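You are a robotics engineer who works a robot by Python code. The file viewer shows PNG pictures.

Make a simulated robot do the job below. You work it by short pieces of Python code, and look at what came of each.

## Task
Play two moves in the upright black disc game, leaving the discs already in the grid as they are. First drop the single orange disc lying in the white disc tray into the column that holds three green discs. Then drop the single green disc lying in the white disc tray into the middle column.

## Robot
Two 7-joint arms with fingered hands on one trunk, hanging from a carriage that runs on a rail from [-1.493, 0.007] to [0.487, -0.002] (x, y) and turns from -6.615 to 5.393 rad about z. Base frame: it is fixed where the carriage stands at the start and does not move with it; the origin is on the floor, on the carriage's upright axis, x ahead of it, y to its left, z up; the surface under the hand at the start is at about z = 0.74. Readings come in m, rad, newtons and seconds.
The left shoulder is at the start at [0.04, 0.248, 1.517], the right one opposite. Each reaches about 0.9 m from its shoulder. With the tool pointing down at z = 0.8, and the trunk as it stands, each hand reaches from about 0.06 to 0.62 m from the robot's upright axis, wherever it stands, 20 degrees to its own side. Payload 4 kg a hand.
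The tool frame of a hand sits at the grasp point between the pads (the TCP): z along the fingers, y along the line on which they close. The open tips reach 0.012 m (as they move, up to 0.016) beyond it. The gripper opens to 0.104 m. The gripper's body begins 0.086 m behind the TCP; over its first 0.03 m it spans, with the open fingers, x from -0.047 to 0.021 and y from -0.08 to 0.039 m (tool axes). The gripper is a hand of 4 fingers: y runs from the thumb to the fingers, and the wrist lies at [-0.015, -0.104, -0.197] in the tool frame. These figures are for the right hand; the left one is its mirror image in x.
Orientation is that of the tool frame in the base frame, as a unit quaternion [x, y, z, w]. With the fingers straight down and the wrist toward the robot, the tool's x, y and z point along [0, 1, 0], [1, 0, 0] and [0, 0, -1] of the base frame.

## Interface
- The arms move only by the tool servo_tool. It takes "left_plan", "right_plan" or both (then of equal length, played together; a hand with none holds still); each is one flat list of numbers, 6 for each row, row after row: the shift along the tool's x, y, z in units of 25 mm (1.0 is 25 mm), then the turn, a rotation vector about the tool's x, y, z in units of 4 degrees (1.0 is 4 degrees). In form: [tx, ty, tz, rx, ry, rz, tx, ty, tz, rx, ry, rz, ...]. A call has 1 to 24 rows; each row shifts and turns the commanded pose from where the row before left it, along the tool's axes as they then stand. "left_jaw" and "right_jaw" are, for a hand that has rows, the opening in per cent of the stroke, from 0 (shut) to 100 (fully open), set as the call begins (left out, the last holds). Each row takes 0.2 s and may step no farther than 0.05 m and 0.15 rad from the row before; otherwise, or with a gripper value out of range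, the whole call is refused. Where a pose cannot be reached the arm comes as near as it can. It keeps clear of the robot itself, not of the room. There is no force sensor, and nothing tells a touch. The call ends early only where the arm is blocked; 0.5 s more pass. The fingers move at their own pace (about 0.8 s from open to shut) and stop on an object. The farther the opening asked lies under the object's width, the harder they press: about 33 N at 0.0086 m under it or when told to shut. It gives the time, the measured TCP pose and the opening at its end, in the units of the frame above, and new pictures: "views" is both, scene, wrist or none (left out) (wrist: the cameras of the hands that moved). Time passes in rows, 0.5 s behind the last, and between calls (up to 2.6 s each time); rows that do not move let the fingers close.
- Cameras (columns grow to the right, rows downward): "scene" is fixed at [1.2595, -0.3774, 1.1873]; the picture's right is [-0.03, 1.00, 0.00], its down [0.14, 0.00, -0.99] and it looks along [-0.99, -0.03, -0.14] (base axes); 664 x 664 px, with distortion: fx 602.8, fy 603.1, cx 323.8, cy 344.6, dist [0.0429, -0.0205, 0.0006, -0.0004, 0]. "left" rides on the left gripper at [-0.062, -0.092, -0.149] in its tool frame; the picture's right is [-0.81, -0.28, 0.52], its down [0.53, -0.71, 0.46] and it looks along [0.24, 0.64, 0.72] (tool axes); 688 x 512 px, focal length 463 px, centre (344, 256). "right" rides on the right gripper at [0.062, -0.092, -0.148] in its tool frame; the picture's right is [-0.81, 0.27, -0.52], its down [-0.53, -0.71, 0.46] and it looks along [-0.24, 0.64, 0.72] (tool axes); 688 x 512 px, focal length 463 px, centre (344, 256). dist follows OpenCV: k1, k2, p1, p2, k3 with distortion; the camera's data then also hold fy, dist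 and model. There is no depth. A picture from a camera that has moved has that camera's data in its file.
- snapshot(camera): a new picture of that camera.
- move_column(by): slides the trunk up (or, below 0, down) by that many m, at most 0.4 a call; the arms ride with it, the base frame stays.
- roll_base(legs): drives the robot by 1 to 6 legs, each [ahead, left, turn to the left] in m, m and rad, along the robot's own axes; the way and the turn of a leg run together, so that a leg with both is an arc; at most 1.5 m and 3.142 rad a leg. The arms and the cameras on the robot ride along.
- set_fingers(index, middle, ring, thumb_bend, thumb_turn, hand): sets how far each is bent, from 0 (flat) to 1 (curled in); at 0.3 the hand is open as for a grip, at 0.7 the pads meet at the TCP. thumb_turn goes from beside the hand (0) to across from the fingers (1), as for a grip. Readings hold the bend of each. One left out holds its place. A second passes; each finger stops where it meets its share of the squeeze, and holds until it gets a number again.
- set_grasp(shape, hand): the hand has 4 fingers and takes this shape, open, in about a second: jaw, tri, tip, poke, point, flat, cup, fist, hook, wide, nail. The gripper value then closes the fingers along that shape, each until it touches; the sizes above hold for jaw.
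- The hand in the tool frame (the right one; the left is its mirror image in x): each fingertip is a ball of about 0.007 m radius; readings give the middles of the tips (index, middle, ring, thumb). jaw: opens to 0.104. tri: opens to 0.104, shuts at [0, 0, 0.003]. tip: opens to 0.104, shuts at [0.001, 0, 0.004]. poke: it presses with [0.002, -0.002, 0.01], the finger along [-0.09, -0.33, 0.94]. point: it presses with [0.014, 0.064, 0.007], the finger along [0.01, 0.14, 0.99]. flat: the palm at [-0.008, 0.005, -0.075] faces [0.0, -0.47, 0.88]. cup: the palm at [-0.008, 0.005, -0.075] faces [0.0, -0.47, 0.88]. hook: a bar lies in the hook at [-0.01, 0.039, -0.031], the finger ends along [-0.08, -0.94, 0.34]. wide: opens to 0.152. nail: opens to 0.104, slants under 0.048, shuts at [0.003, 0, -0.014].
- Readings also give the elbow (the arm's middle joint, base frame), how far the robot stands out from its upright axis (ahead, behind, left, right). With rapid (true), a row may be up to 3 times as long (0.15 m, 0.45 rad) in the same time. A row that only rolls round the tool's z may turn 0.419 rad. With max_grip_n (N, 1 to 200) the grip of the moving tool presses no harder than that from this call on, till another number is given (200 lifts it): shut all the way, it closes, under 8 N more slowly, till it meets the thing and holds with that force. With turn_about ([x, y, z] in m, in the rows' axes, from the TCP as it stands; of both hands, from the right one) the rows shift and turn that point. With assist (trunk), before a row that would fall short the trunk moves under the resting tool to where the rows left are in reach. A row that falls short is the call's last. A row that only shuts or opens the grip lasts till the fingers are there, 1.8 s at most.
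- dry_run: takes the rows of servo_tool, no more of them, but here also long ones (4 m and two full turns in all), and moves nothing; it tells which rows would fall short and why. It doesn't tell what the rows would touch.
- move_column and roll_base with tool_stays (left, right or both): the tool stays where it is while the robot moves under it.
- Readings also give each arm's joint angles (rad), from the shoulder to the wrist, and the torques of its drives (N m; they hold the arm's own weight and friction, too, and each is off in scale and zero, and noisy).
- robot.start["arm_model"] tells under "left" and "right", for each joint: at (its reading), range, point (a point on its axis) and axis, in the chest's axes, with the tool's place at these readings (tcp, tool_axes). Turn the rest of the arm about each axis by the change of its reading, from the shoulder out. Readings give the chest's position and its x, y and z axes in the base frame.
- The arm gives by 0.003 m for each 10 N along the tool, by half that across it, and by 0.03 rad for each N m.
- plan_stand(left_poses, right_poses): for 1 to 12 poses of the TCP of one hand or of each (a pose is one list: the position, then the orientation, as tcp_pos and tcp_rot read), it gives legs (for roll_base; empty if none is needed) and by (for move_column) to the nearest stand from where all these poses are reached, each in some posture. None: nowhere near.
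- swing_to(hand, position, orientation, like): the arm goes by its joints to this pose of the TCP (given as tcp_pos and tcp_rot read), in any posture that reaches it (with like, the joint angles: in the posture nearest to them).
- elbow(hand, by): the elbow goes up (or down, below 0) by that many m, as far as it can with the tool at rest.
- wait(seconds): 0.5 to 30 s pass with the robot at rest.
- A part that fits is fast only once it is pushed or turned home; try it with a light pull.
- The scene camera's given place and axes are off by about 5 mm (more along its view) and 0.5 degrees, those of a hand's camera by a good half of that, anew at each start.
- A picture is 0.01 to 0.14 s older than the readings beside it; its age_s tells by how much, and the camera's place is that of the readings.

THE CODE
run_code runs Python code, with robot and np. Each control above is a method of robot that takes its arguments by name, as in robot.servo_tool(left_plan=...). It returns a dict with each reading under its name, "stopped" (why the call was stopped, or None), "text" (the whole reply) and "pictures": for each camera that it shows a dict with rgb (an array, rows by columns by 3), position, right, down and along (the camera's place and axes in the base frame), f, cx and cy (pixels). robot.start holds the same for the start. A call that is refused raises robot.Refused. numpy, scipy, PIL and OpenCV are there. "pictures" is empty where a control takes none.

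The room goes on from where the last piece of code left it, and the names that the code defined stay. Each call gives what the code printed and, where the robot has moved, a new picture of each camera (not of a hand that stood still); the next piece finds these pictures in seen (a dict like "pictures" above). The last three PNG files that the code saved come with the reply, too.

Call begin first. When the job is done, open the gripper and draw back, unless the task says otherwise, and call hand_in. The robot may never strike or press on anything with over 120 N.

Request:
begin()

```text
The code runs in /workdir/runs/start0.
t: 0.0
left_tcp_pos: [0.5078, -0.0817, 1.3019]
left_tcp_rot: [0.707, 0.707, 0.0, 0.0]
left_finger_gap: 0.1035
left_shape: jaw
left_bend: [0.3, 0.3, 0.3, 0.3, 0.97]
left_fingertips: [[-0.0069, 0.0585, 0.0031], [0.0107, 0.0592, 0.0039], [0.0279, 0.0599, -0.0002], [-0.0001, -0.0592, 0.0021]]
left_joint angles: [1.258, 0.173, -1.318, 1.751, 0.642, -1.724, 1.374]
left_joint torques: [16.49, -1.82, 9.03, 2.16, -0.71, 0.23, 0.01]
left_elbow: [0.3497, 0.2715, 1.4244]
right_tcp_pos: [0.3811, -0.4412, 1.3035]
right_tcp_rot: [0.707, 0.707, -0.001, 0.0]
right_finger_gap: 0.1036
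right_shape: jaw
right_bend: [0.3, 0.3, 0.3, 0.3, 0.97]
right_fingertips: [[0.0061, 0.0576, 0.0032], [-0.0107, 0.059, 0.0038], [-0.0282, 0.0594, 0.0], [0.0, -0.0591, 0.0025]]
right_joint angles: [0.047, 2.529, -0.672, 2.354, 0.449, -0.047, 1.819]
right_joint torques: [5.3, 10.43, 3.64, -3.48, -0.11, -0.32, -0.06]
right_elbow: [0.0529, -0.4499, 1.7698]
trunk travel left (down, up): [-0.639, 0.124]
robot x, y, heading: [0.0027, -0.0031, -0.002]
stands out: [0.584, 0.094, 0.334, 0.532]
chest position: [0.0001, -0.0001, 1.5166]
chest axes: [[1.0, 0.0, 0.0], [0.0, 1.0, 0.0], [0.0, 0.0, 1.0]]
at 0 s; pictures: scene, right, left
```

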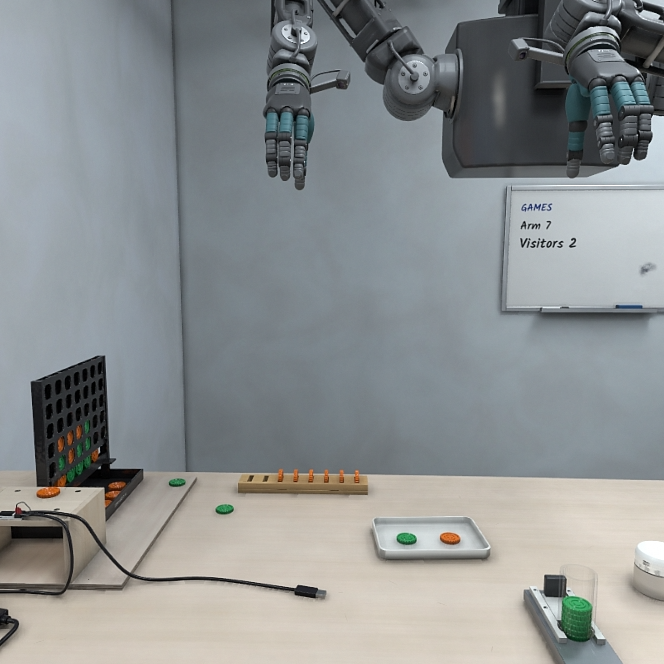

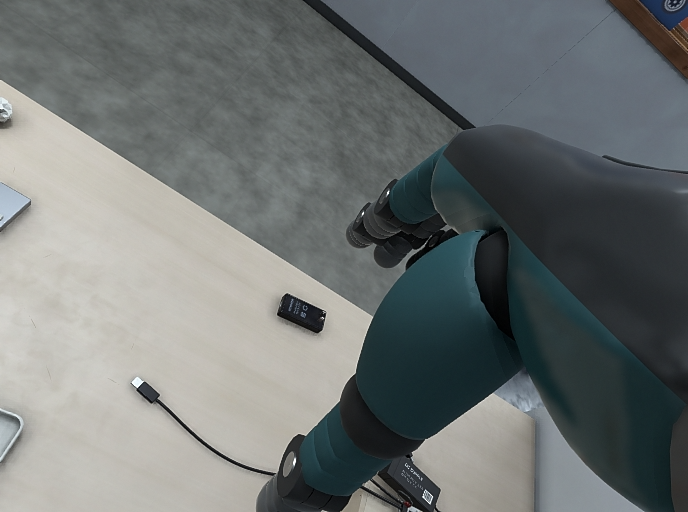

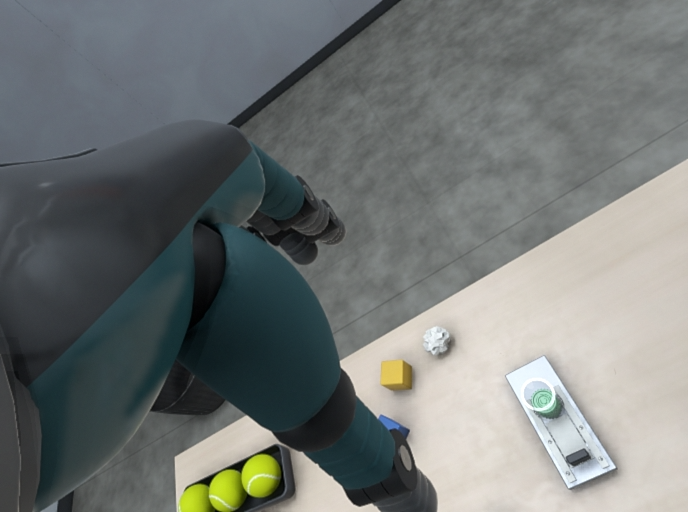

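```python
import cv2, json, os
from PIL import Image
from scipy.spatial.transform import Rotation as R
S=robot.start
print(S.keys())
for k,v in S.items():
    if k not in ('pictures','text'): print(k,v)
for c,p in S['pictures'].items():
    print(c,{k:v for k,v in p.items() if k!='rgb'})
def crop(p,x0,y0,x1,y1,s,name):
    im=p['rgb'] if isinstance(p,dict) else p
    c=cv2.resize(im[y0:y1,x0:x1],None,fx=s,fy=s,interpolation=cv2.INTER_CUBIC)
    Image.fromarray(c).save(name)
crop(S['pictures']['scene'],0,330,220,610,4,'a.png')
crop(S['pictures']['scene'],200,440,664,664,2.5,'b.png')
print(os.getcwd(),os.listdir('.'))
```

```text
dict_keys(['stopped', 'text', 't', 'left_tcp_pos', 'left_tcp_rot', 'left_finger_gap', 'left_shape', 'left_bend', 'left_fingertips', 'left_joint angles', 'left_joint torques', 'left_elbow', 'right_tcp_pos', 'right_tcp_rot', 'right_finger_gap', 'right_shape', 'right_bend', 'right_fingertips', 'right_joint angles', 'right_joint torques', 'right_elbow', 'trunk travel left (down, up)', 'robot x, y, heading', 'stands out', 'chest position', 'chest axes', 'pictures', 'arm_model'])
stopped None
t 0.0
left_tcp_pos [0.5078, -0.0817, 1.3019]
left_tcp_rot [0.707, 0.707, 0.0, 0.0]
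left_finger_gap 0.1035
left_shape jaw
left_bend [0.3, 0.3, 0.3, 0.3, 0.97]
left_fingertips [[-0.0069, 0.0585, 0.0031], [0.0107, 0.0592, 0.0039], [0.0279, 0.0599, -0.0002], [-0.0001, -0.0592, 0.0021]]
left_joint angles [1.258, 0.173, -1.318, 1.751, 0.642, -1.724, 1.374]
left_joint torques [16.49, -1.82, 9.03, 2.16, -0.71, 0.23, 0.01]
left_elbow [0.3497, 0.2715, 1.4244]
right_tcp_pos [0.3811, -0.4412, 1.3035]
right_tcp_rot [0.707, 0.707, -0.001, 0.0]
right_finger_gap 0.1036
right_shape jaw
right_bend [0.3, 0.3, 0.3, 0.3, 0.97]
right_fingertips [[0.0061, 0.0576, 0.0032], [-0.0107, 0.059, 0.0038], [-0.0282, 0.0594, 0.0], [0.0, -0.0591, 0.0025]]
right_joint angles [0.047, 2.529, -0.672, 2.354, 0.449, -0.047, 1.819]
right_joint torques [5.3, 10.43, 3.64, -3.48, -0.11, -0.32, -0.06]
right_elbow [0.0529, -0.4499, 1.7698]
trunk travel left (down, up) [-0.639, 0.124]
robot x, y, heading [0.0027, -0.0031, -0.002]
stands out [0.584, 0.094, 0.334, 0.532]
chest position [0.0001, -0.0001, 1.5166]
chest axes [[1.0, 0.0, 0.0], [0.0, 1.0, 0.0], [0.0, 0.0, 1.0]]
arm_model {'left': {'at': [1.25786, 0.17209, -1.31807, 1.75091, 0.64193, -1.72386, 1.37392], 'range': [[-1.15192, 2.96706], [-0.40143, 2.56563], [-2.56563, 2.56563], [0.03491, 2.51327], [-2.86234, 2.86234], [-2.00713, 2.00713], [-3.00197, 3.00197]], 'point': [[0.04, 0.1765, 0.0], [0.04, 0.2483, 0.0], [0.1312, 0.2649, -0.0295], [0.3514, 0.2745, -0.0927], [0.3881, 0.1654, -0.074], [0.4031, -0.0663, -0.0171], [0.4362, -0.0663, -0.0611]], 'axis': [[0.0, -1.0, 0.0], [0.3079, 0.0, 0.9514], [-0.9374, -0.1712, 0.3034], [-0.2574, -0.2463, -0.9344], [-0.0629, 0.9692, -0.2381], [-0.7835, -0.1958, -0.5898], [-0.6014, -0.0001, 0.7989]], 'slides': [False, False, False, False, False, False, False], 'tcp': [0.5075, -0.0813, -0.2144], 'tool_axes':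 [[-0.0002, 1.0, 0.0], [1.0, 0.0002, -0.0005], [-0.0005, 0.0, -1.0]]}, 'right': {'at': [0.04643, 2.52968, -0.67143, 2.3548, 0.44872, -0.04643, 1.81863], 'range': [[-1.15192, 2.96706], [-0.40143, 2.56563], [-2.56563, 2.56563], [0.03491, 2.51327], [-2.86234, 2.86234], [-2.00713, 2.00713], [-3.00197, 3.00197]], 'point': [[0.04, -0.1765, 0.0], [0.04, -0.2483, 0.0], [0.0363, -0.3042, 0.0796], [0.0522, -0.4503, 0.2555], [0.1354, -0.4688, 0.1758], [0.277, -0.4581, -0.0164], [0.3101, -0.4581, -0.0604]], 'axis': [[0.0, -1.0, 0.0], [-0.9989, 0.0, -0.0464], [-0.038, -0.5745, 0.8176], [0.6005, 0.6408, 0.4782], [0.5924, 0.0451, -0.8044], [0.7741, 0.245, 0.5838], [0.6021, 0.0, -0.7984]], 'slides': [False, False, False, False, False, False, False], 'tcp': [0.3815, -0.443, -0.2137], 'tool_axes': [[0.0003, 1.0, 0.0002], [1.0, -0.0003, 0.0004], [0.0004, 0.0002, -1.0]]}}
scene {'position': array([ 1.2595, -0.3774,  1.1873]), 'right': array([-0.0257,  0.9997,  0.    ]), 'down': array([ 0.137 ,  0.0035, -0.9906]), 'along': array([-0.9902, -0.0255, -0.137 ]), 'f': 602.8, 'cx': 323.8, 'cy': 344.6, 'fy': 603.1, 'dist': array([ 0.0429, -0.0205,  0.0006, -0.0004,  0.    ]), 'model': 'radial', 'age_s': 0.097}
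right {'position': array([ 0.2895, -0.3807,  1.4516]), 'right': array([ 0.276 , -0.811 ,  0.5158]), 'down': array([-0.713 , -0.5327, -0.4559]), 'along': array([ 0.6445, -0.242 , -0.7253]), 'f': 463.1, 'cx': 344.0, 'cy': 256.0, 'age_s': 0.017}
left {'position': array([ 0.4148, -0.1443,  1.4515]), 'right': array([-0.2754, -0.8101, -0.5176]), 'down': array([-0.7129,  0.5333, -0.4553]), 'along': array([ 0.6449,  0.2436, -0.7243]), 'f': 463.1, 'cx': 344.0, 'cy': 256.0, 'age_s': 0.019}
/workdir/runs/start0 ['now.json', '.link', '.new', 'a.png', '.mark', '.shown', 'printed.txt', 'pics', 'b.png']
at 0 s; pictures: a.png, b.png
```

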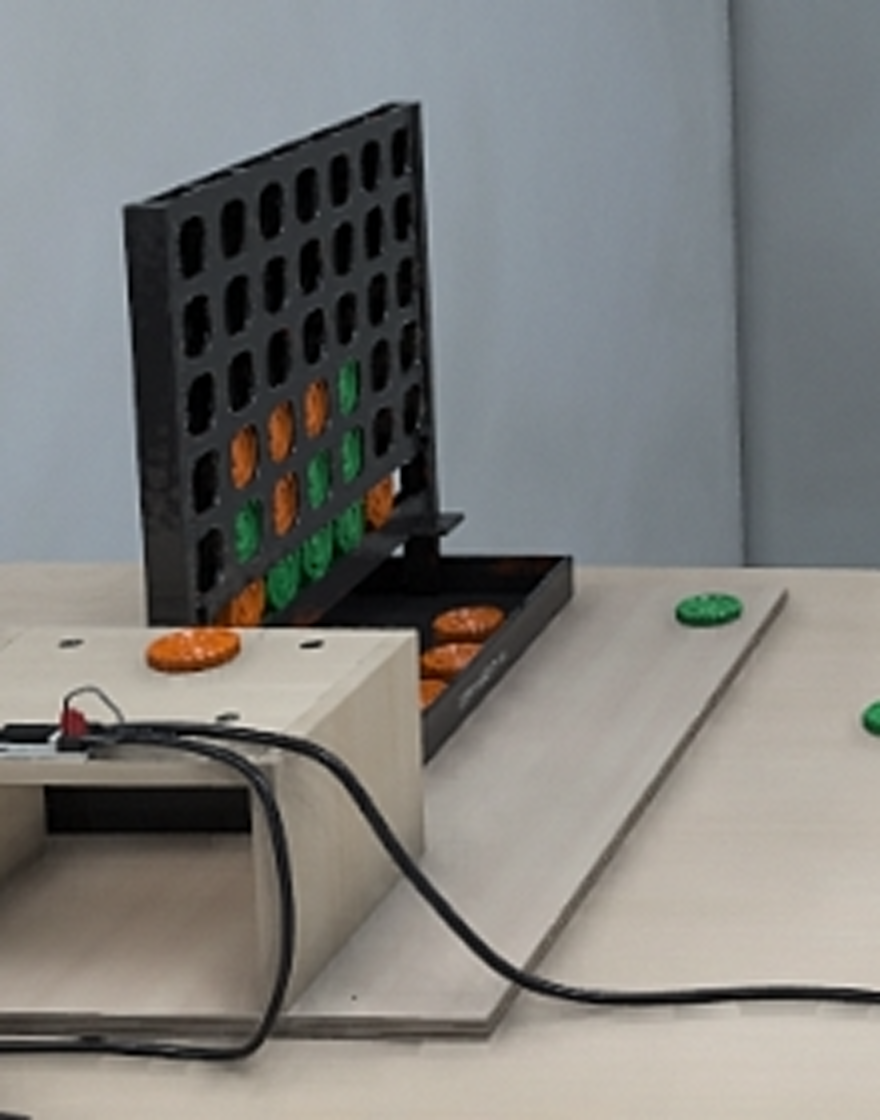

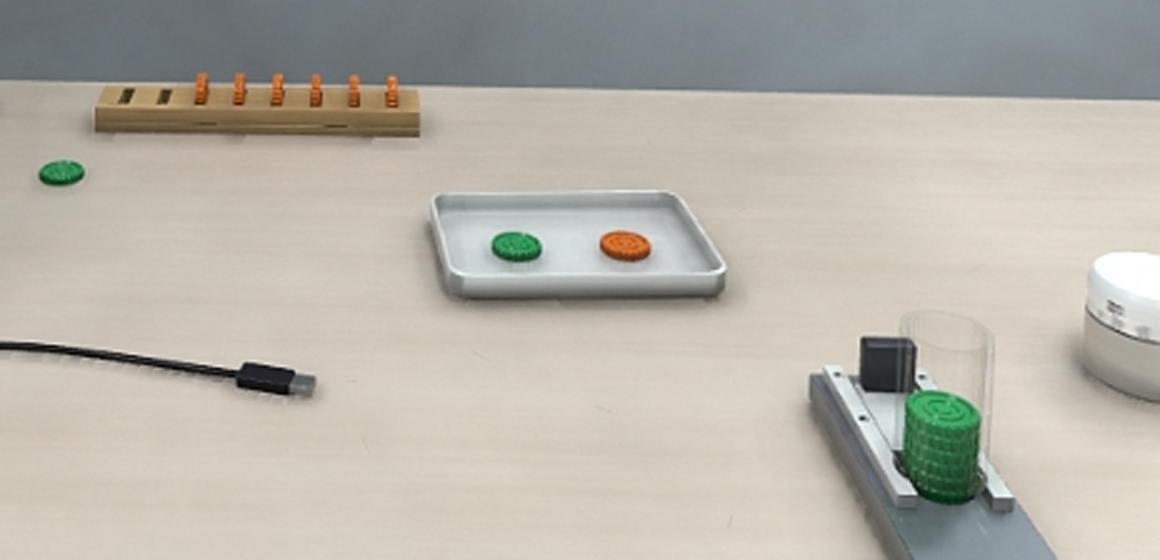

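```python
np.set_printoptions(precision=4,suppress=True,linewidth=150)
def ray(p,u,v):
    if 'dist' in p:
        K=np.array([[p['f'],0,p['cx']],[0,p.get('fy',p['f']),p['cy']],[0,0,1]])
        x,y=cv2.undistortPoints(np.array([[[u,v]]],float),K,np.array(p['dist']))[0,0]
    else:
        x=(u-p['cx'])/p['f'];y=(v-p['cy'])/p['f']
    d=np.array(p['along'])+x*np.array(p['right'])+y*np.array(p['down'])
    return np.array(p['position']),d/np.linalg.norm(d)
def onz(p,u,v,z):
    o,d=ray(p,u,v);return o+d*(z-o[2])/d[2]
def proj(p,X):
    X=np.atleast_2d(X)-np.array(p['position'])
    c=np.stack([X@p['right'],X@p['down'],X@p['along']],1)
    if 'dist' in p:
        K=np.array([[p['f'],0,p['cx']],[0,p.get('fy',p['f']),p['cy']],[0,0,1]])
        return cv2.projectPoints(c,np.zeros(3),np.zeros(3),K,np.array(p['dist']))[0][:,0]
    return np.stack([p['cx']+p['f']*c[:,0]/c[:,2],p['cy']+p['f']*c[:,1]/c[:,2]],1)
def tri(obs):
    A=np.zeros((3,3));b=np.zeros(3)
    for p,u,v in obs:
        o,d=ray(p,u,v);M=np.eye(3)-np.outer(d,d);A+=M;b+=M@o
    X=np.linalg.solve(A,b)
    return X,[proj(p,X)[0]-[u,v] for p,u,v in obs]
sc=S['pictures']['scene'];P0=S['pictures']
for n,(u,v,z) in dict(green=(406.5,538,.748),orange=(450,538,.748),trayFL=(378,558,.74),trayFR=(490,558,.74),trayBL=(373,518,.755),trayBR=(470,517,.755),rackL=(238,493,.74),rackR=(368,494,.74),g1=(224,509,.744),g2=(177,482,.752),plateNear=(123,589,.74),plateFar=(196,479,.745),edge=(300,473,.74),gtrayfar=(143,479,.748),usb=(322,594,.744)).items():
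    print(n,onz(sc,u,v,z))
print(tri([(sc,322,594),(P0['right'],136,382)]))
print(tri([(sc,555,577),(P0['left'],578,456)]))
for z in [.95,.97,.99,1.0,1.02]:
    print(z,onz(sc,37,381,z),onz(sc,101,355.5,z))
```

```text
green [ 0.3382 -0.2687  0.748 ]
orange [ 0.3357 -0.1991  0.748 ]
trayFL [ 0.3894 -0.3174  0.74  ]
trayFR [ 0.3835 -0.1473  0.74  ]
trayBL [ 0.28  -0.319  0.755]
trayBR [ 0.2704 -0.1536  0.755 ]
rackL [ 0.1372 -0.5733  0.74  ]
rackR [ 0.1363 -0.3206  0.74  ]
g1 [ 0.2229 -0.5842  0.744 ]
g2 [ 0.1121 -0.6988  0.752 ]
plateNear [ 0.4831 -0.6735  0.74  ]
plateFar [ 0.0763 -0.6697  0.745 ]
edge [ 0.0233 -0.46    0.74  ]
gtrayfar [ 0.0856 -0.7752  0.748 ]
usb [ 0.498  -0.3994  0.744 ]
(array([ 0.5025, -0.3974,  0.7466]), [array([1.3764, 0.0635]), array([1.2819, 0.6016])])
(array([ 0.5264, -0.1055,  0.7895]), [array([-2.3218, -0.1594]), array([-2.428,  0.204])])
0.95 [ 0.0859 -0.9782  0.95  ] [-0.241  -0.9798  0.95  ]
0.97 [ 0.1848 -0.9276  0.97  ] [-0.1145 -0.929   0.97  ]
0.99 [ 0.2837 -0.877   0.99  ] [ 0.012  -0.8783  0.99  ]
1.0 [ 0.3332 -0.8516  1.    ] [ 0.0752 -0.8529  1.    ]
1.02 [ 0.4321 -0.801   1.02  ] [ 0.2017 -0.8021  1.02  ]
at 0 s; pictures: none, as the robot has not moved
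```

```python
from scipy.optimize import least_squares
AM=S['arm_model']
last=dict(S)
def upd(r):
    global last
    last=r
    if r.get('stopped'): print('STOPPED',r['stopped'])
    return r
def pose(h='right',r=None):
    r=r or last
    return np.array(r[h+'_tcp_pos']),R.from_quat(r[h+'_tcp_rot'])
def fk(q,h='right'):
    m=AM[h];Rt=np.eye(3);t=np.zeros(3);pts=[]
    for i in range(7):
        a=np.array(m['axis'][i]);a=a/np.linalg.norm(a);p=np.array(m['point'][i])
        pts.append(Rt@p+t)
        Ri=R.from_rotvec(a*(q[i]-m['at'][i])).as_matrix()
        t=t+Rt@(p-Ri@p);Rt=Rt@Ri
    return Rt@np.array(m['tcp'])+t,R.from_matrix(Rt@np.array(m['tool_axes']).T),np.array(pts)
def chest(r=None):
    r=r or last
    return np.array(r['chest position']),np.array(r['chest axes']).T
def ik(p,Rr,q0,h='right',ch=None,w=0.01):
    cp,cR=ch or chest()
    pl=cR.T@(np.array(p)-cp);Rl=R.from_matrix(cR.T)*Rr
    rg=np.array(AM[h]['range'])
    def f(q):
        a,b,_=fk(q,h)
        return np.r_[(a-pl),0.3*(b*Rl.inv()).as_rotvec(),w*0.1*(q-q0)]
    s=least_squares(f,np.clip(q0,rg[:,0]+.02,rg[:,1]-.02),bounds=(rg[:,0]+.01,rg[:,1]-.01))
    e=f(s.x)
    return s.x,np.linalg.norm(e[:3]),np.linalg.norm(e[3:6])/.3
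def iks(p,Rr,h='right',ch=None,n=20):
    rg=np.array(AM[h]['range']);out=[];rs=np.random.RandomState(0)
    cp,cR=ch or chest()
    for i in range(n):
        q,e1,e2=ik(p,Rr,rs.uniform(rg[:,0],rg[:,1]),h,ch,w=0.001)
        if e1<.001 and e2<.01:
            out.append((np.min(np.minimum(q-rg[:,0],rg[:,1]-q)),q,cR@fk(q,h)[2][3]+cp))
    out.sort(key=lambda a:-a[0]);return out
def rows(p0,R0,p1,R1,step=0.03,astep=0.12,n=None):
    p1=np.array(p1,float)
    rv=(R0.inv()*R1).as_rotvec()
    n=n or max(1,int(np.ceil(max(np.linalg.norm(p1-p0)/step,np.linalg.norm(rv)/astep))))
    out=[]
    for i in range(n):
        Ri=R0*R.from_rotvec(rv*i/n)
        out.append(np.r_[Ri.inv().apply((p1-p0)/n)/0.025,np.degrees(rv/n)/4])
    return out
def flat(rw): return [float(x) for r in rw for x in r]
def st(h='right'):
    p,Rr=pose(h)
    print('t',last['t'],h,p,'x',Rr.as_matrix()[:,0],'y',Rr.as_matrix()[:,1],'z',Rr.as_matrix()[:,2],'gap',last[h+'_finger_gap'],'\n  q',last[h+'_joint angles'],'elbow',last[h+'_elbow'],'chest',last['chest position'])
def go(p1,R1=None,h='right',step=0.03,astep=0.12,jaw=None,**kw):
    p0,R0=pose(h)
    if R1 is None:R1=R0
    rw=rows(p0,R0,p1,R1,step,astep)
    for i in range(0,len(rw),24):
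        a={h+'_plan':flat(rw[i:i+24])}
        if jaw is not None:a[h+'_jaw']=jaw
        r=upd(robot.servo_tool(**a,**kw))
        if r.get('stopped'):break
    p,Rr=pose(h)
    print('  err',p-np.array(p1),np.degrees((Rr*R1.inv()).as_rotvec()))
    return r
def dry(wps,h='right'):
    p0,R0=pose(h);rw=[]
    for p1,R1 in wps:
        rw+=rows(p0,R0,p1,R1,n=max(1,24//len(wps)));p0,R0=np.array(p1),R1
    return robot.dry_run(**{h+'_plan':flat(rw)})['text']
Rdown=R.from_matrix(np.array([[0,1,0],[1,0,0],[0,0,-1]]).T)
def Rz(d):return R.from_euler('z',d,degrees=True)
def Rx(d):return R.from_euler('x',d,degrees=True)
def Ry(d):return R.from_euler('y',d,degrees=True)
def snap(c):
    r=robot.snapshot(camera=c);return r['pictures'][c]
print(fk(np.array(S['right_joint angles']))[:1])
print(dry([([0.38,-0.44,1.2],Rdown),([0.36,-0.44,1.15],Rz(-45)*Rdown)]))
# place orientation: z -> -y, x -> down
Rpl=R.from_matrix(np.array([[0,0,-1],[1,0,0],[0,-1,0]]).T)
print(np.linalg.det(Rpl.as_matrix()))
for o in iks([0.22,-0.83,1.03],Rpl)[:8]:print(o)
print()
for o in iks([0.335,-0.2,0.76],Rdown)[:8]:print(o)
```

```text
(array([ 0.3817, -0.4434, -0.2136]),)
every row is in reach
right fingertips at the last pose, as now bent (base frame): [[0.406, -0.478, 1.146], [0.395, -0.491, 1.145], [0.383, -0.503, 1.149], [0.319, -0.4, 1.147]]
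1.0
(np.float64(0.7558425771118751), array([-0.3961,  0.3828,  0.6837,  1.0709,  0.648 ,  0.5029, -1.5933]), array([-0.0513, -0.3876,  1.2364]))
(np.float64(0.7533513623714614), array([-0.3676,  0.3519,  0.7388,  1.0709,  0.5223,  0.482 , -1.5268]), array([-0.0457, -0.3797,  1.2309]))
(np.float64(0.7228339249757252), array([-0.4291,  0.4227,  0.6162,  1.0708,  0.792 ,  0.5336, -1.6639]), array([-0.0572, -0.3977,  1.2437]))
(np.float64(0.701069968037116), array([-0.4509,  0.4521,  0.5688,  1.0708,  0.8862,  0.558 , -1.7061]), array([-0.0607, -0.405 ,  1.2491]))
(np.float64(0.6887801143565089), array([ 0.026 ,  1.2312, -1.375 ,  1.071 , -0.7207, -1.3183,  1.5117]), array([ 0.0496, -0.5443,  1.3803]))
(np.float64(0.6738945343900089), array([ 0.1002,  1.2347, -1.4849,  1.071 , -0.6842, -1.3332,  1.5299]), array([ 0.0563, -0.5446,  1.3817]))
(np.float64(0.5856653123951735), array([-0.5663,  0.6863,  0.2197,  1.0709, -1.7124, -0.7739,  1.2829]), array([-0.067 , -0.4592,  1.2923]))
(np.float64(0.5693461916456652), array([-0.0942,  0.1679,  1.1936,  1.0711, -0.591 ,  0.4927, -0.8821]), array([ 0.0217, -0.3308,  1.2018]))

(np.float64(0.9582095304809681), array([ 0.1797,  0.5568, -1.3172,  1.2067, -0.5592, -0.6393,  1.8097]), array([ 0.0998, -0.3947,  1.2315]))
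(np.float64(0.8181493409640214), array([-0.0979,  0.4167, -0.7937,  1.2067, -0.6191, -0.4912,  1.4019]), array([ 0.0317, -0.3598,  1.2104]))
(np.float64(0.7651218071389849), array([ 0.4627,  0.5597, -1.8005,  1.2067, -0.4504, -0.748 ,  2.1148]), array([ 0.1637, -0.3953,  1.2532]))
(np.float64(0.6544005634344052), array([-0.2246,  0.253 , -0.4714,  1.2067, -0.5745, -0.3838,  1.0332]), array([-0.004 , -0.3162,  1.2008]))
(np.float64(0.32909940303063845), array([-0.0032,  0.4857, -0.9859,  1.2061,  2.5332,  0.5497, -1.5719]), array([ 0.0561, -0.3773,  1.2177]))
(np.float64(0.17571198195033472), array([-0.2847, -0.2257,  0.2192,  1.2067,  0.1702, -0.2617, -0.475 ]), array([-0.0204, -0.1823,  1.2032]))
(np.float64(0.1338775057619077), array([-0.2737, -0.2676,  0.2813,  1.2067,  0.2527, -0.2701, -0.6242]), array([-0.0167, -0.1709,  1.2052]))
(np.float64(0.010011170582261253), array([-0.2212, -0.3914,  0.4823,  1.2067,  0.4519, -0.3137, -1.0305]), array([-0.0004, -0.1378,  1.2127]))
at 0 s; pictures: scene
```

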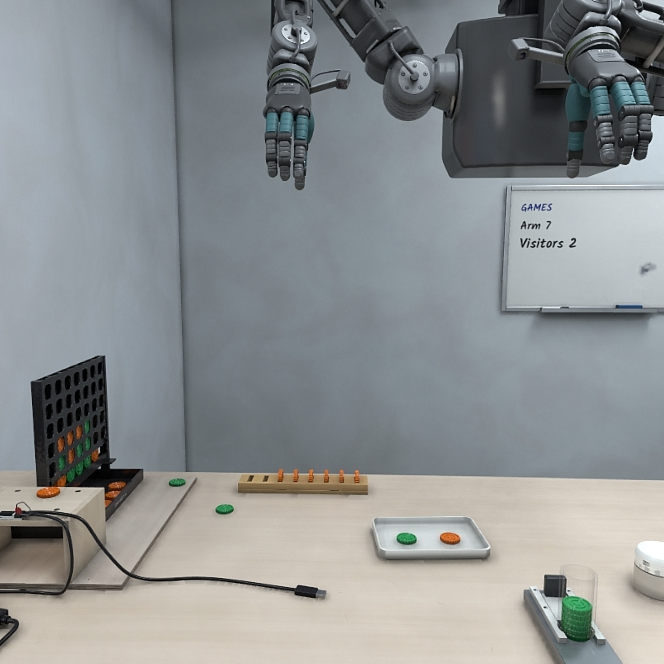

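```python
def camtool(p,h,r):
    t,Rr=pose(h,r);Rc=np.array([p['right'],p['down'],p['along']]).T
    return Rr.inv().apply(p['position']-t),R.from_matrix(Rr.as_matrix().T@Rc)
CT={h:camtool(P0[h],h,S) for h in('left','right')}
print(CT['right'][0],CT['right'][1].as_matrix().T)
def viewpose(cpos,tgt,Rnear,h='right',px=None):
    px=px or ((190,256) if h=='right' else (498,256))
    ct,cR=CT[h]
    dt=cR.apply([(px[0]-344)/463.1,(px[1]-256)/463.1,1]);dt/=np.linalg.norm(dt)
    dw=np.array(tgt)-np.array(cpos);dw/=np.linalg.norm(dw)
    a=Rnear.apply(dt);ax=np.cross(a,dw);ang=np.arctan2(np.linalg.norm(ax),a@dw)
    Rn=R.from_rotvec(ax/np.linalg.norm(ax)*ang)*Rnear
    return np.array(cpos)-Rn.apply(ct),Rn
V1=viewpose([0.22,-0.48,1.15],[0.25,-0.83,0.92],Rpl)
print(V1[0],V1[1].as_matrix().T)
for o in iks(*V1)[:6]:print(o)
print(dry([V1]))
```

```text
[ 0.0603 -0.0918 -0.1481] [[-0.8117  0.2753 -0.5151]
 [-0.532  -0.7124  0.4577]
 [-0.2409  0.6455  0.7247]]
[ 0.2451 -0.658   1.1093] [[-0.1911  0.5041 -0.8422]
 [ 0.8727 -0.3055 -0.3809]
 [-0.4493 -0.8078 -0.3815]]
(np.float64(0.4995200850194883), array([ 0.3894,  1.6414, -1.3365,  2.0137,  0.1949, -1.3777,  0.825 ]), array([ 0.0493, -0.5742,  1.5129]))
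(np.float64(0.4995163354294361), array([ 0.1759,  1.6469, -1.1328,  2.0138,  0.2029, -1.3746,  0.8404]), array([ 0.0535, -0.5741,  1.5159]))
(np.float64(0.49951075800303224), array([-0.0025,  1.6551, -0.9641,  2.0138,  0.2108, -1.3715,  0.8558]), array([ 0.0576, -0.5739,  1.5188]))
(np.float64(0.49935043781753485), array([-0.5462,  0.3503,  0.4797,  2.0139, -0.4208, -1.2269, -0.3814]), array([-0.0924, -0.3731,  1.2462]))
(np.float64(0.48367219164455866), array([-0.6682,  0.5857,  0.3897,  2.0139, -0.3177, -1.3145, -0.1456]), array([-0.1012, -0.4375,  1.2919]))
(np.float64(0.315565090342776), array([-0.243 , -0.0859,  0.7413,  2.0139, -0.5593, -0.9903, -0.8661]), array([-0.0162, -0.2412,  1.1956]))
every row is in reach
right fingertips at the last pose, as now bent (base frame): [[0.294, -0.676, 1.08], [0.298, -0.686, 1.094], [0.303, -0.691, 1.109], [0.194, -0.643, 1.13]]
at 0 s; pictures: scene
```

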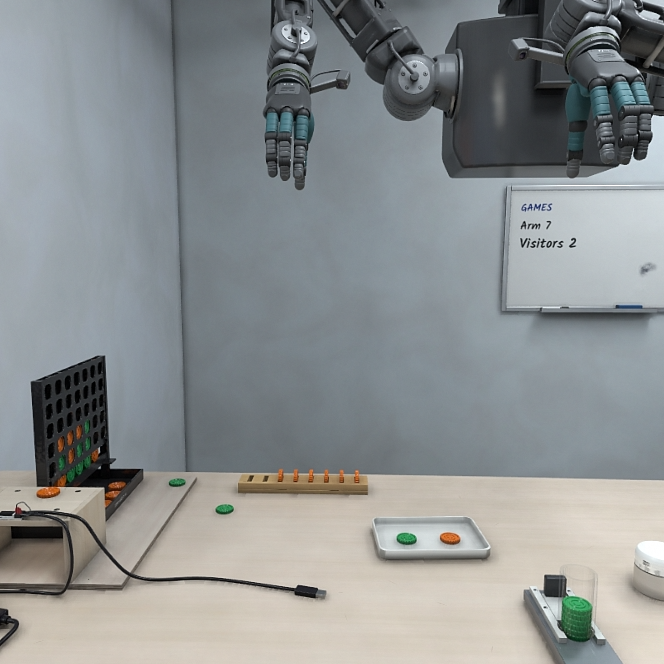

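```python
go(*V1);st()
views={}
def keep(name,c='right'):
    p=snap(c);p=dict(p);p['reading']=dict(last);views[name]=p;return p
robot.wait(seconds=0.5)
v=keep('g1')
crop(v,0,50,400,460,2.5,'a.png')
```

```text
err [ 0.0012 -0.0016 -0.0014] [ 0.205  -0.1907 -0.0726]
t 2.7 right [ 0.2463 -0.6596  1.1079] x [-0.1877  0.5073 -0.8411] y [ 0.8736 -0.3053 -0.3791] z [-0.4491 -0.8058 -0.3859] gap 0.1036 
  q [-0.845, 1.951, -0.316, 2.016, 0.36, -1.274, 1.157] elbow [0.1432, -0.5516, 1.5659] chest [0.0002, -0.0008, 1.5137]
at 3 s; pictures: scene, right, a.png
```

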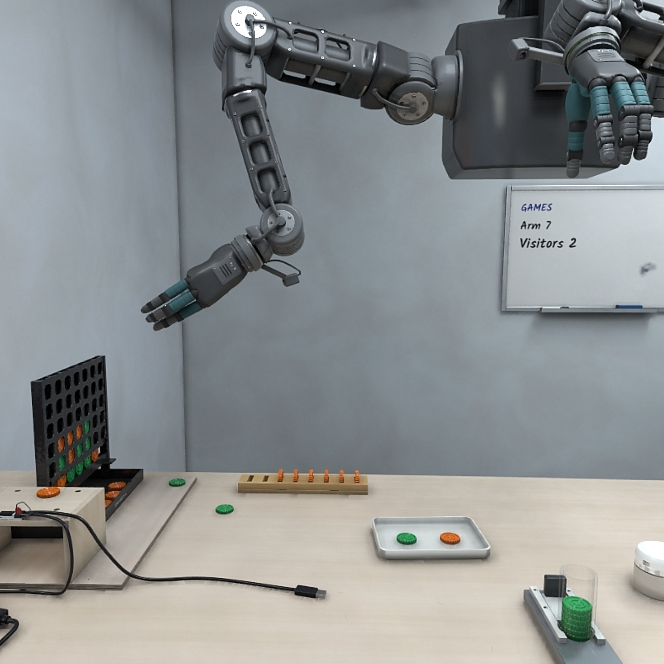

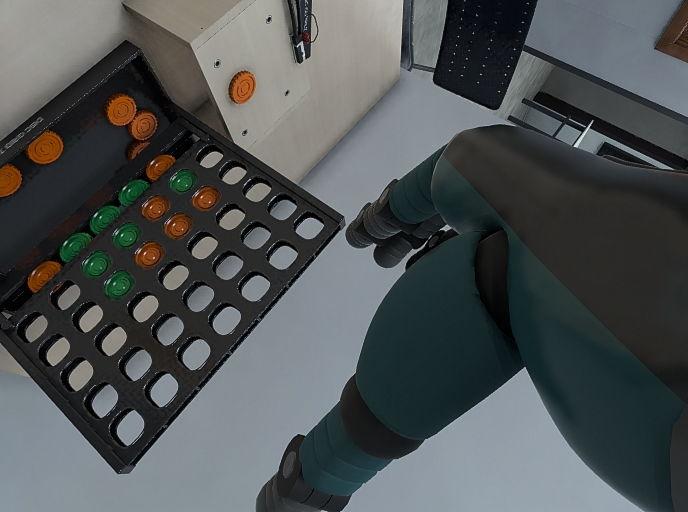

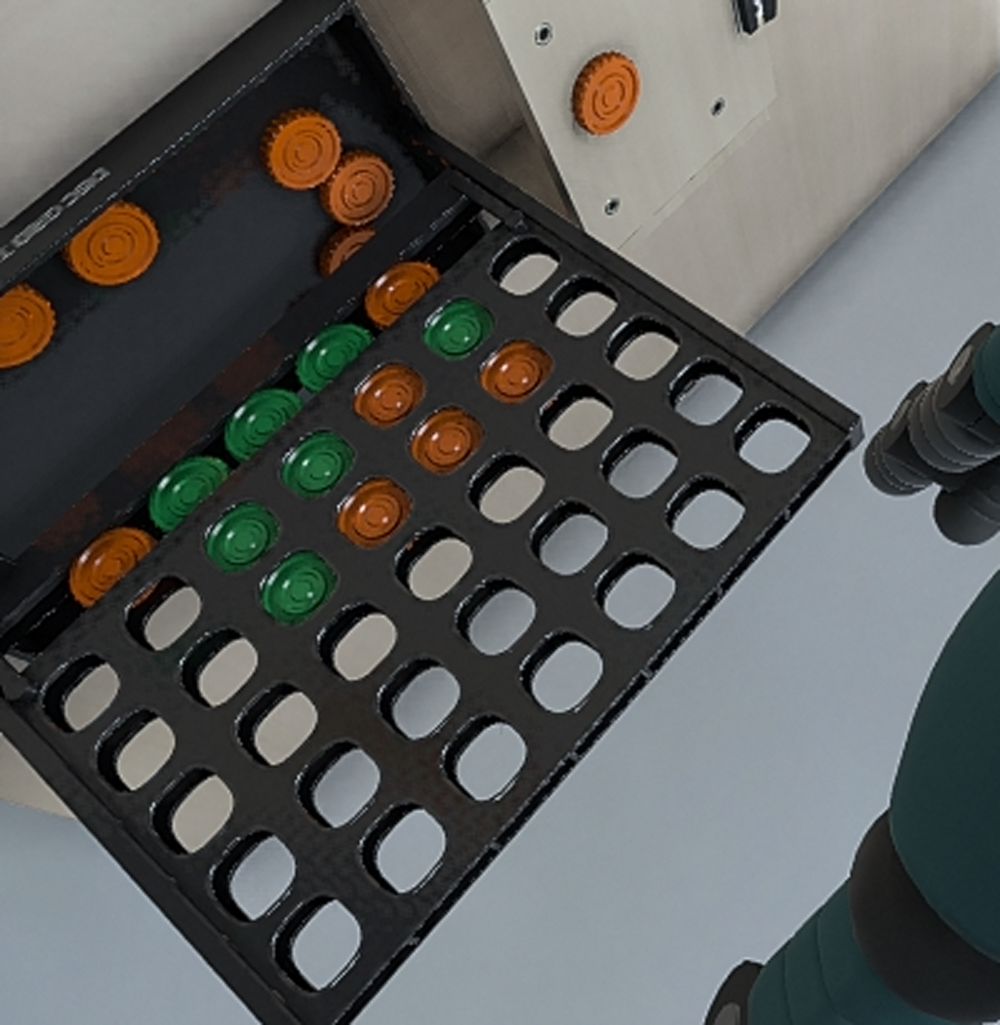

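```python
print(tri([(sc,41.5,381.5),(v,343,217)]))
print(tri([(sc,105,355.5),(v,118,474)]))
print(tri([(sc,48.3,492),(v,243,87)]))
print(tri([(sc,87.3,426.5),(v,118.5,284.5)]))
print(tri([(sc,61,444),(v,206,198)]))
V2=viewpose([0.17,-0.74,1.27],[0.24,-0.83,1.0],V1[1])
print(V2[0],V2[1].as_matrix().T)
print(dry([V2]))
```

```text
(array([ 0.358 , -0.8314,  1.0026]), [array([0.4789, 1.0859]), array([1.594 , 1.3745])])
(array([ 0.0985, -0.8353,  1.0027]), [array([0.1883, 0.4994]), array([1.1858, 0.9519])])
(array([ 0.4028, -0.808 ,  0.8448]), [array([0.9072, 0.9337]), array([1.5136, 1.5936])])
(array([ 0.1934, -0.8358,  0.8863]), [array([0.4633, 0.6162]), array([1.4152, 1.0664])])
(array([ 0.2998, -0.8347,  0.8863]), [array([0.6005, 0.7841]), array([1.4113, 1.2365])])
[ 0.2303 -0.8503  1.1352] [[-0.2832  0.8741 -0.3946]
 [ 0.918   0.128  -0.3753]
 [-0.2775 -0.4686 -0.8387]]
every row is in reach
right fingertips at the last pose, as now bent (base frame): [[0.281, -0.839, 1.109], [0.286, -0.854, 1.115], [0.292, -0.867, 1.125], [0.175, -0.859, 1.156]]
at 3 s; pictures: scene
```

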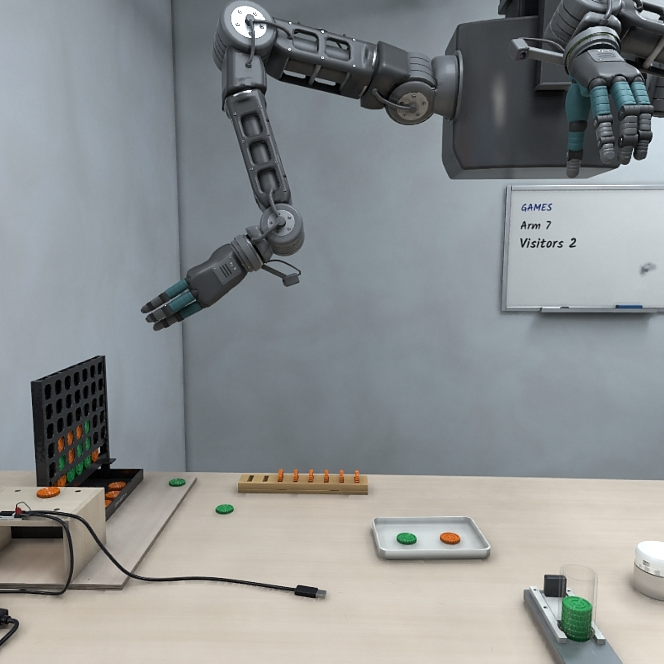

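```python
go(*V2);upd(robot.wait(seconds=0.5));st()
v=keep('g2')
def gam(im,g=0.55):return (255*(im/255.)**g).astype(np.uint8)
crop(gam(v['rgb']),0,0,400,512,2.2,'a.png')
```

```text
err [-0.0026 -0.0003 -0.0002] [ 0.323   0.1527 -0.1437]
t 5.6 right [ 0.23   -0.8503  1.1355] x [-0.2828  0.8753 -0.3924] y [ 0.917   0.1266 -0.3784] z [-0.2815 -0.4668 -0.8384] gap 0.1039 
  q [-0.269, 1.922, -0.998, 1.258, 0.054, 0.3, 1.311] elbow [0.0788, -0.5621, 1.5959] chest [-0.0005, 0.0005, 1.5157]
at 6 s; pictures: scene, right, a.png
```

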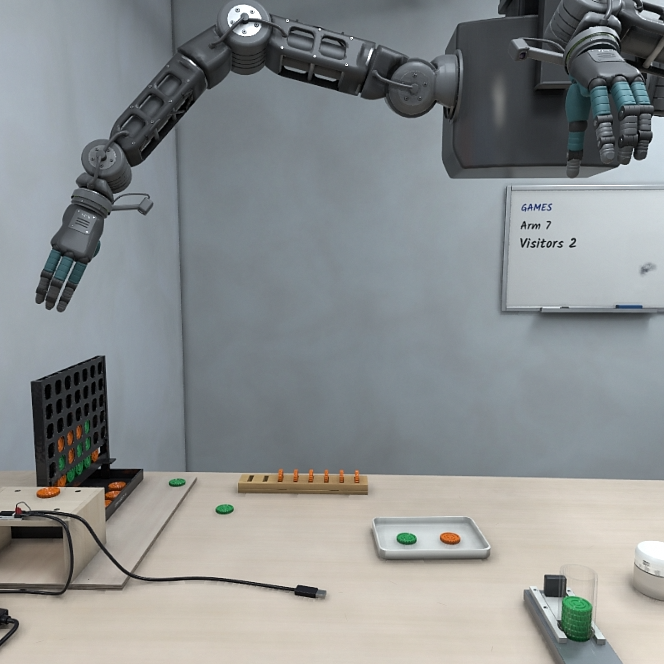

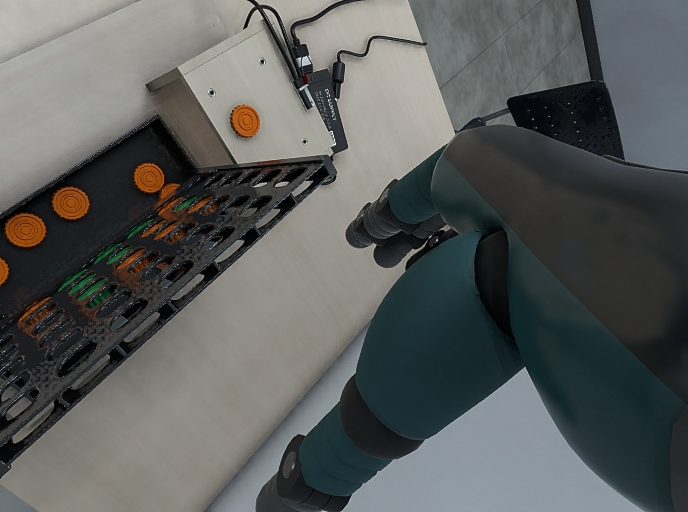

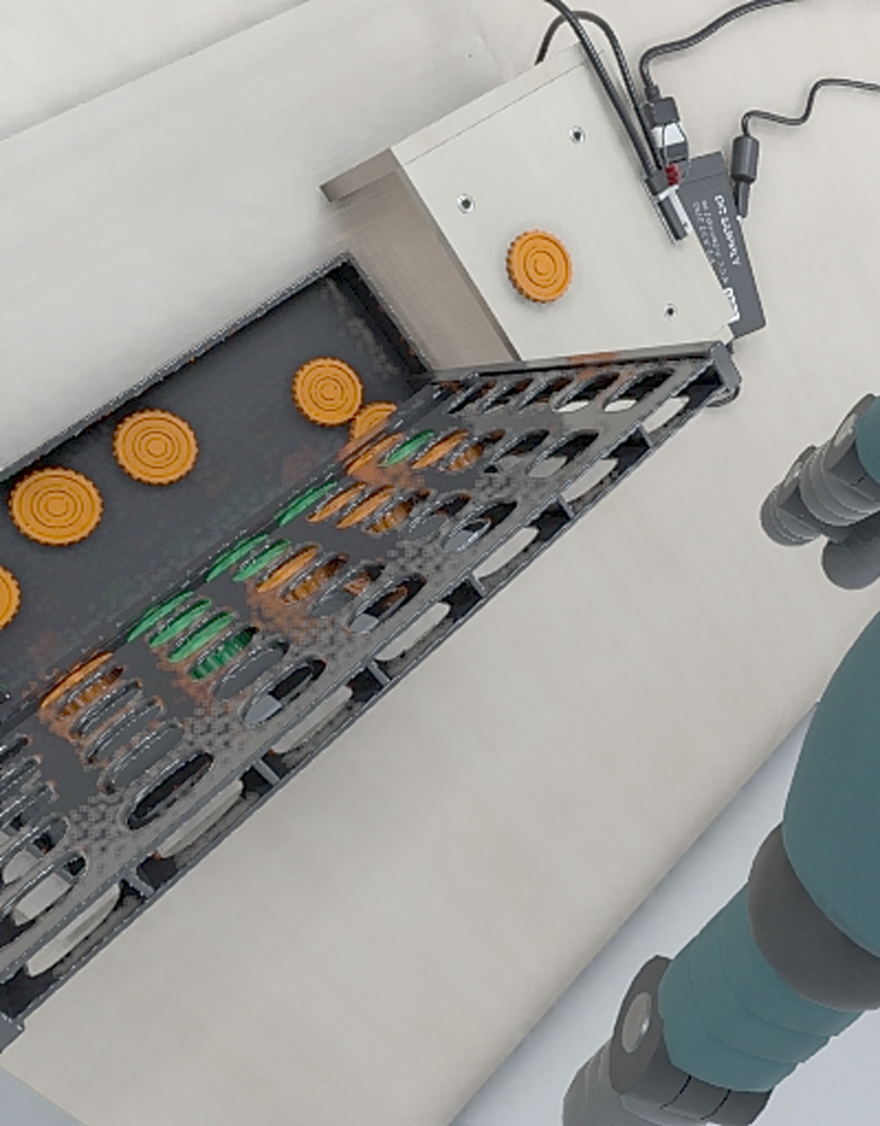

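```python
def rect(p,o,a,b,ra,rb,res=0.0002,g=0.55,grid=0.01):
    A=np.arange(ra[0],ra[1],res);B=np.arange(rb[1],rb[0],-res)
    AA,BB=np.meshgrid(A,B)
    X=np.array(o)+AA[...,None]*np.array(a)+BB[...,None]*np.array(b)
    uv=proj(p,X.reshape(-1,3)).reshape(len(B),len(A),2).astype(np.float32)
    im=cv2.remap(gam(p['rgb'],g),uv[...,0],uv[...,1],cv2.INTER_CUBIC)
    if grid:
        for x in np.arange(np.ceil(ra[0]/grid)*grid,ra[1],grid):
            i=int(round((x-ra[0])/res));cv2.line(im,(i,0),(i,8),(255,0,0),1);cv2.putText(im,'%d'%round(x*1000),(i-12,20),0,0.35,(255,0,0),1)
        for y in np.arange(np.ceil(rb[0]/grid)*grid,rb[1],grid):
            j=int(round((rb[1]-y)/res));cv2.line(im,(0,j),(8,j),(255,0,0),1);cv2.putText(im,'%d'%round(y*1000),(10,j+4),0,0.35,(255,0,0),1)
    return im
def save(im,n):Image.fromarray(im).save(n)
V3=viewpose([0.17,-0.84,1.215],[0.22,-0.84,1.0],V2[1])
print(V3[0],V3[1].as_matrix().T)
go(V3[0]+[0,0,0.03],V3[1]);go(*V3);upd(robot.wait(seconds=0.5));st()
v=keep('g3')
ims=[rect(views[k],[0,0,1.003],[1,0,0],[0,1,0],(0.085,0.375),(-0.865,-0.815),0.00022) for k in('g2','g3')]
save(np.vstack(ims),'a.png')
```

```text
[ 0.2327 -0.9004  1.0525] [[-0.3537  0.9288 -0.1105]
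 [ 0.8941  0.301  -0.3318]
 [-0.2749 -0.2161 -0.9369]]
  err [-0.0015  0.0138  0.0135] [-4.7408 -0.1799 -1.1074]
  err [-0.0001  0.0127  0.0378] [-4.2541 -0.1297 -0.6006]
t 8.2 right [ 0.2328 -0.8878  1.0905] x [-0.344   0.921  -0.1827] y [ 0.8978  0.2657 -0.3512] z [-0.2749 -0.2848 -0.9183] gap 0.1039 
  q [0.257, 1.276, -0.436, 0.316, -1.189, 1.073, 1.47] elbow [0.0929, -0.5543, 1.4169] chest [-0.0002, -0.0005, 1.5174]
at 8 s; pictures: scene, right, a.png
```

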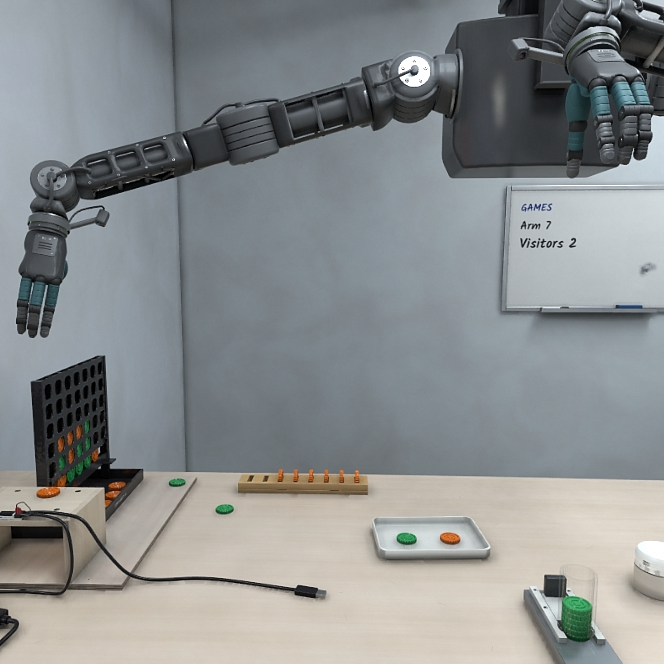

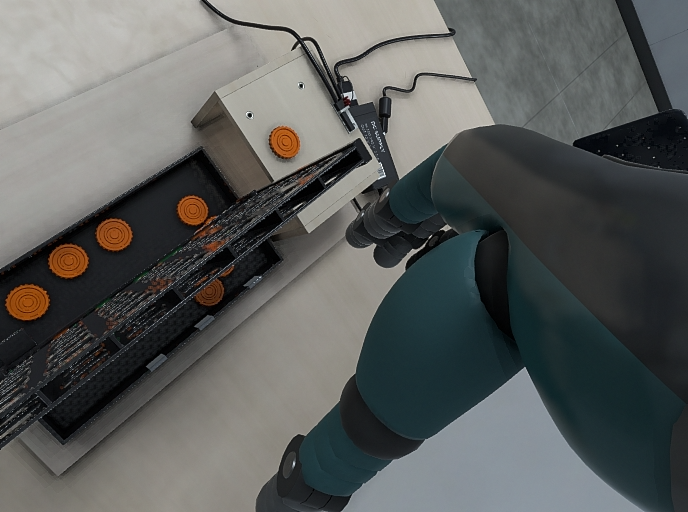

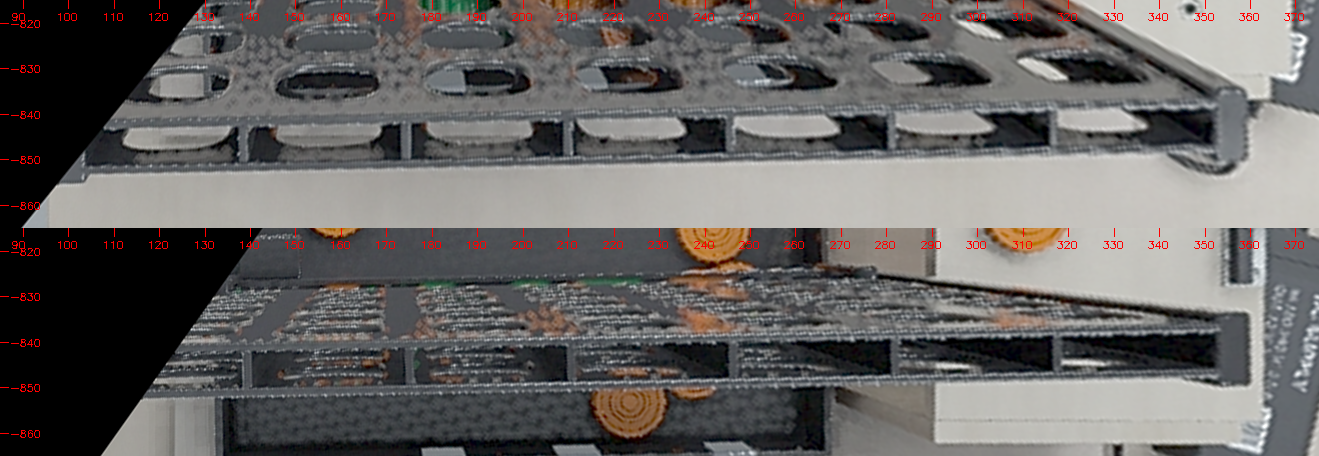

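```python
go(*V2)
go([0.28,-0.55,1.12],Rz(-20)*Rdown)
T1=viewpose([0.25,-0.24,1.05],[0.337,-0.235,0.745],Rdown)
print(T1[0],T1[1].as_matrix().T)
go(T1[0]+[0,0,0.1],T1[1]);st()
upd(robot.set_grasp(shape='nail',hand='right'))
go(*T1,jaw=42);upd(robot.wait(seconds=0.5));st()
print(last['right_fingertips'],last['right_bend'])
v=keep('t1')
```

```text
err [-0.0008 -0.0004  0.0004] [-0.0749 -0.3505 -0.2913]
  err [-0.0013 -0.0003  0.0008] [0.0563 0.3192 0.0497]
[ 0.2982 -0.3023  0.8833] [[-0.0026  0.9999 -0.0129]
 [ 0.9622 -0.0011 -0.2723]
 [-0.2723 -0.0131 -0.9621]]
  err [ 0.0014 -0.0005  0.0007] [ 0.2133 -0.1111  0.1732]
t 15.6 right [ 0.2996 -0.3028  0.984 ] x [-0.0056  0.9999 -0.0092] y [ 0.9627  0.0029 -0.2704] z [-0.2704 -0.0104 -0.9627] gap 0.1039 
  q [0.346, 1.29, -1.297, 2.128, 0.311, -0.878, 1.281] elbow [0.0875, -0.5493, 1.4068] chest [0.001, -0.0, 1.5141]
  err [-0.0003  0.0011  0.0018] [-0.2221  0.1391 -0.0135]
t 18.3 right [ 0.2978 -0.301   0.8855] x [-0.0021  0.9999 -0.0154] y [ 0.9619 -0.0021 -0.2733] z [-0.2733 -0.0154 -0.9618] gap 0.0425 
  q [0.29, 1.072, -1.349, 1.798, 0.168, -0.749, 1.332] elbow [0.0971, -0.5168, 1.3454] chest [-0.0014, -0.0001, 1.5173]
[[0.0012, 0.0291, -0.0136], [-0.0089, -0.0043, -0.0465], [-0.0255, -0.0068, -0.0548], [0.0011, -0.0302, -0.0158]] [0.63, 0.93, 0.95, 0.4, 1.0]
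at 18 s; pictures: scene, right
```

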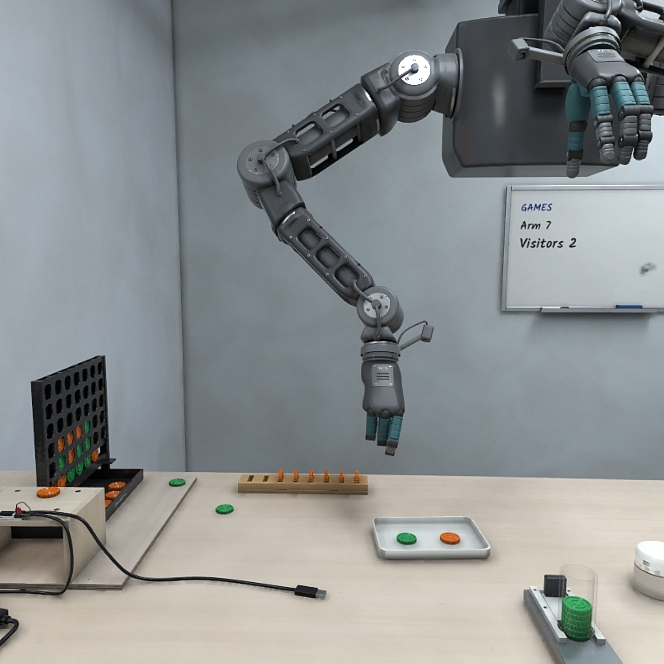

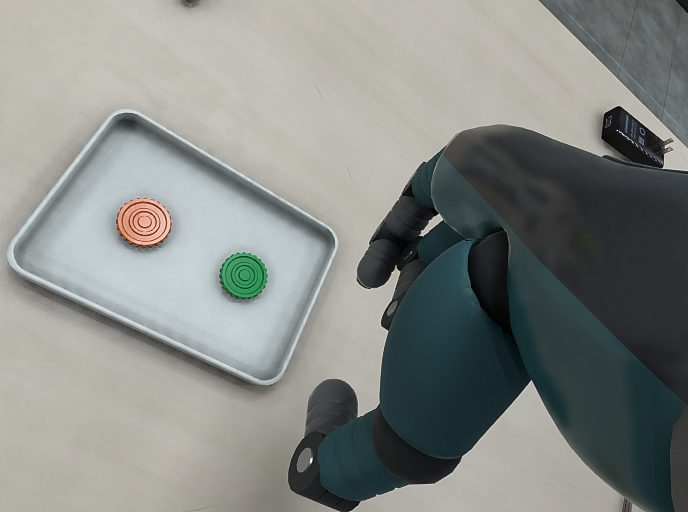

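```python
cands={'t2':viewpose([0.26,-0.17,0.98],[0.337,-0.235,0.745],Rz(-35)*Rdown,px=(200,256)),
't3':viewpose([0.20,-0.30,0.98],[0.337,-0.235,0.745],Rz(25)*Rdown,px=(200,256)),
't4':viewpose([0.40,-0.12,0.98],[0.337,-0.235,0.745],Rz(-85)*Rdown,px=(200,256)),
't5':viewpose([0.24,-0.17,0.97],[0.337,-0.235,0.745],Rdown,px=(230,330))}
for k,c in cands.items():print(k,c[0],c[1].as_matrix().T.round(2).tolist(),iks(*c,n=6)[:1])
```

```text
t2 [ 0.2746 -0.2636  0.8219] [[0.59, 0.81, -0.04], [0.79, -0.59, -0.16], [-0.15, 0.06, -0.99]] [(np.float64(0.6642979775295488), array([ 0.5879,  0.7686, -1.8976,  1.6043,  0.0521, -1.1169,  2.3377]), array([ 0.171 , -0.453 ,  1.3009]))]
t3 [ 0.3102 -0.3165  0.8331] [[-0.42, 0.91, -0.01], [0.91, 0.42, 0.01], [0.01, -0.0, -1.0]] [(np.float64(0.7437135065542595), array([-0.4082,  0.6331, -0.3253,  1.5086,  0.8113, -0.2977, -0.4222]), array([-0.0409, -0.4325,  1.2603]))]
t4 [ 0.2989 -0.1899  0.8426] [[0.97, -0.05, -0.25], [-0.08, -0.99, -0.11], [-0.24, 0.12, -0.96]] [(np.float64(0.30020359397120244), array([-0.0512,  0.044 , -0.4539,  1.3029, -0.3383, -1.7069,  2.0392]), array([ 0.0495, -0.2493,  1.1916]))]
t5 [ 0.3187 -0.2537  0.8259] [[0.06, 0.99, -0.12], [1.0, -0.07, -0.05], [-0.06, -0.12, -0.99]] [(np.float64(0.6410356073706092), array([ 0.621 ,  0.7659, -1.9246,  1.5644, -0.2145, -0.9684,  1.9638]), array([ 0.1777, -0.4526,  1.3047]))]
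at 18 s; pictures: none, as the robot has not moved
```

```python
for k in ['t3','t5','t2','t4']:
    go(*cands[k]);upd(robot.wait(seconds=0.7));keep(k)
st()
save(np.vstack([np.hstack([views[k]['rgb'] for k in ks]) for ks in(('t3','t5'),('t2','t4'))]),'a.png')
```

```text
err [-0.0006  0.0003 -0.0004] [ 0.0854 -0.0592  0.1378]
  err [-0.0006 -0.001   0.0002] [-0.0691  0.0489  0.0064]
  err [ 0.0024 -0.0003 -0.0016] [ 0.0014 -0.229  -0.1226]
  err [-0.0028  0.0026 -0.0002] [-0.0637  0.214   0.0527]
t 27.6 right [ 0.2961 -0.1875  0.8423] x [ 0.9673 -0.0473 -0.2491] y [-0.0755 -0.9916 -0.1052] z [-0.2421  0.1206 -0.9627] gap 0.0425 
  q [0.056, 0.211, -0.721, 1.311, -0.052, -1.749, 2.225] elbow [0.0802, -0.2951, 1.1988] chest [0.0001, 0.0001, 1.5176]
at 28 s; pictures: scene, right, a.png
```

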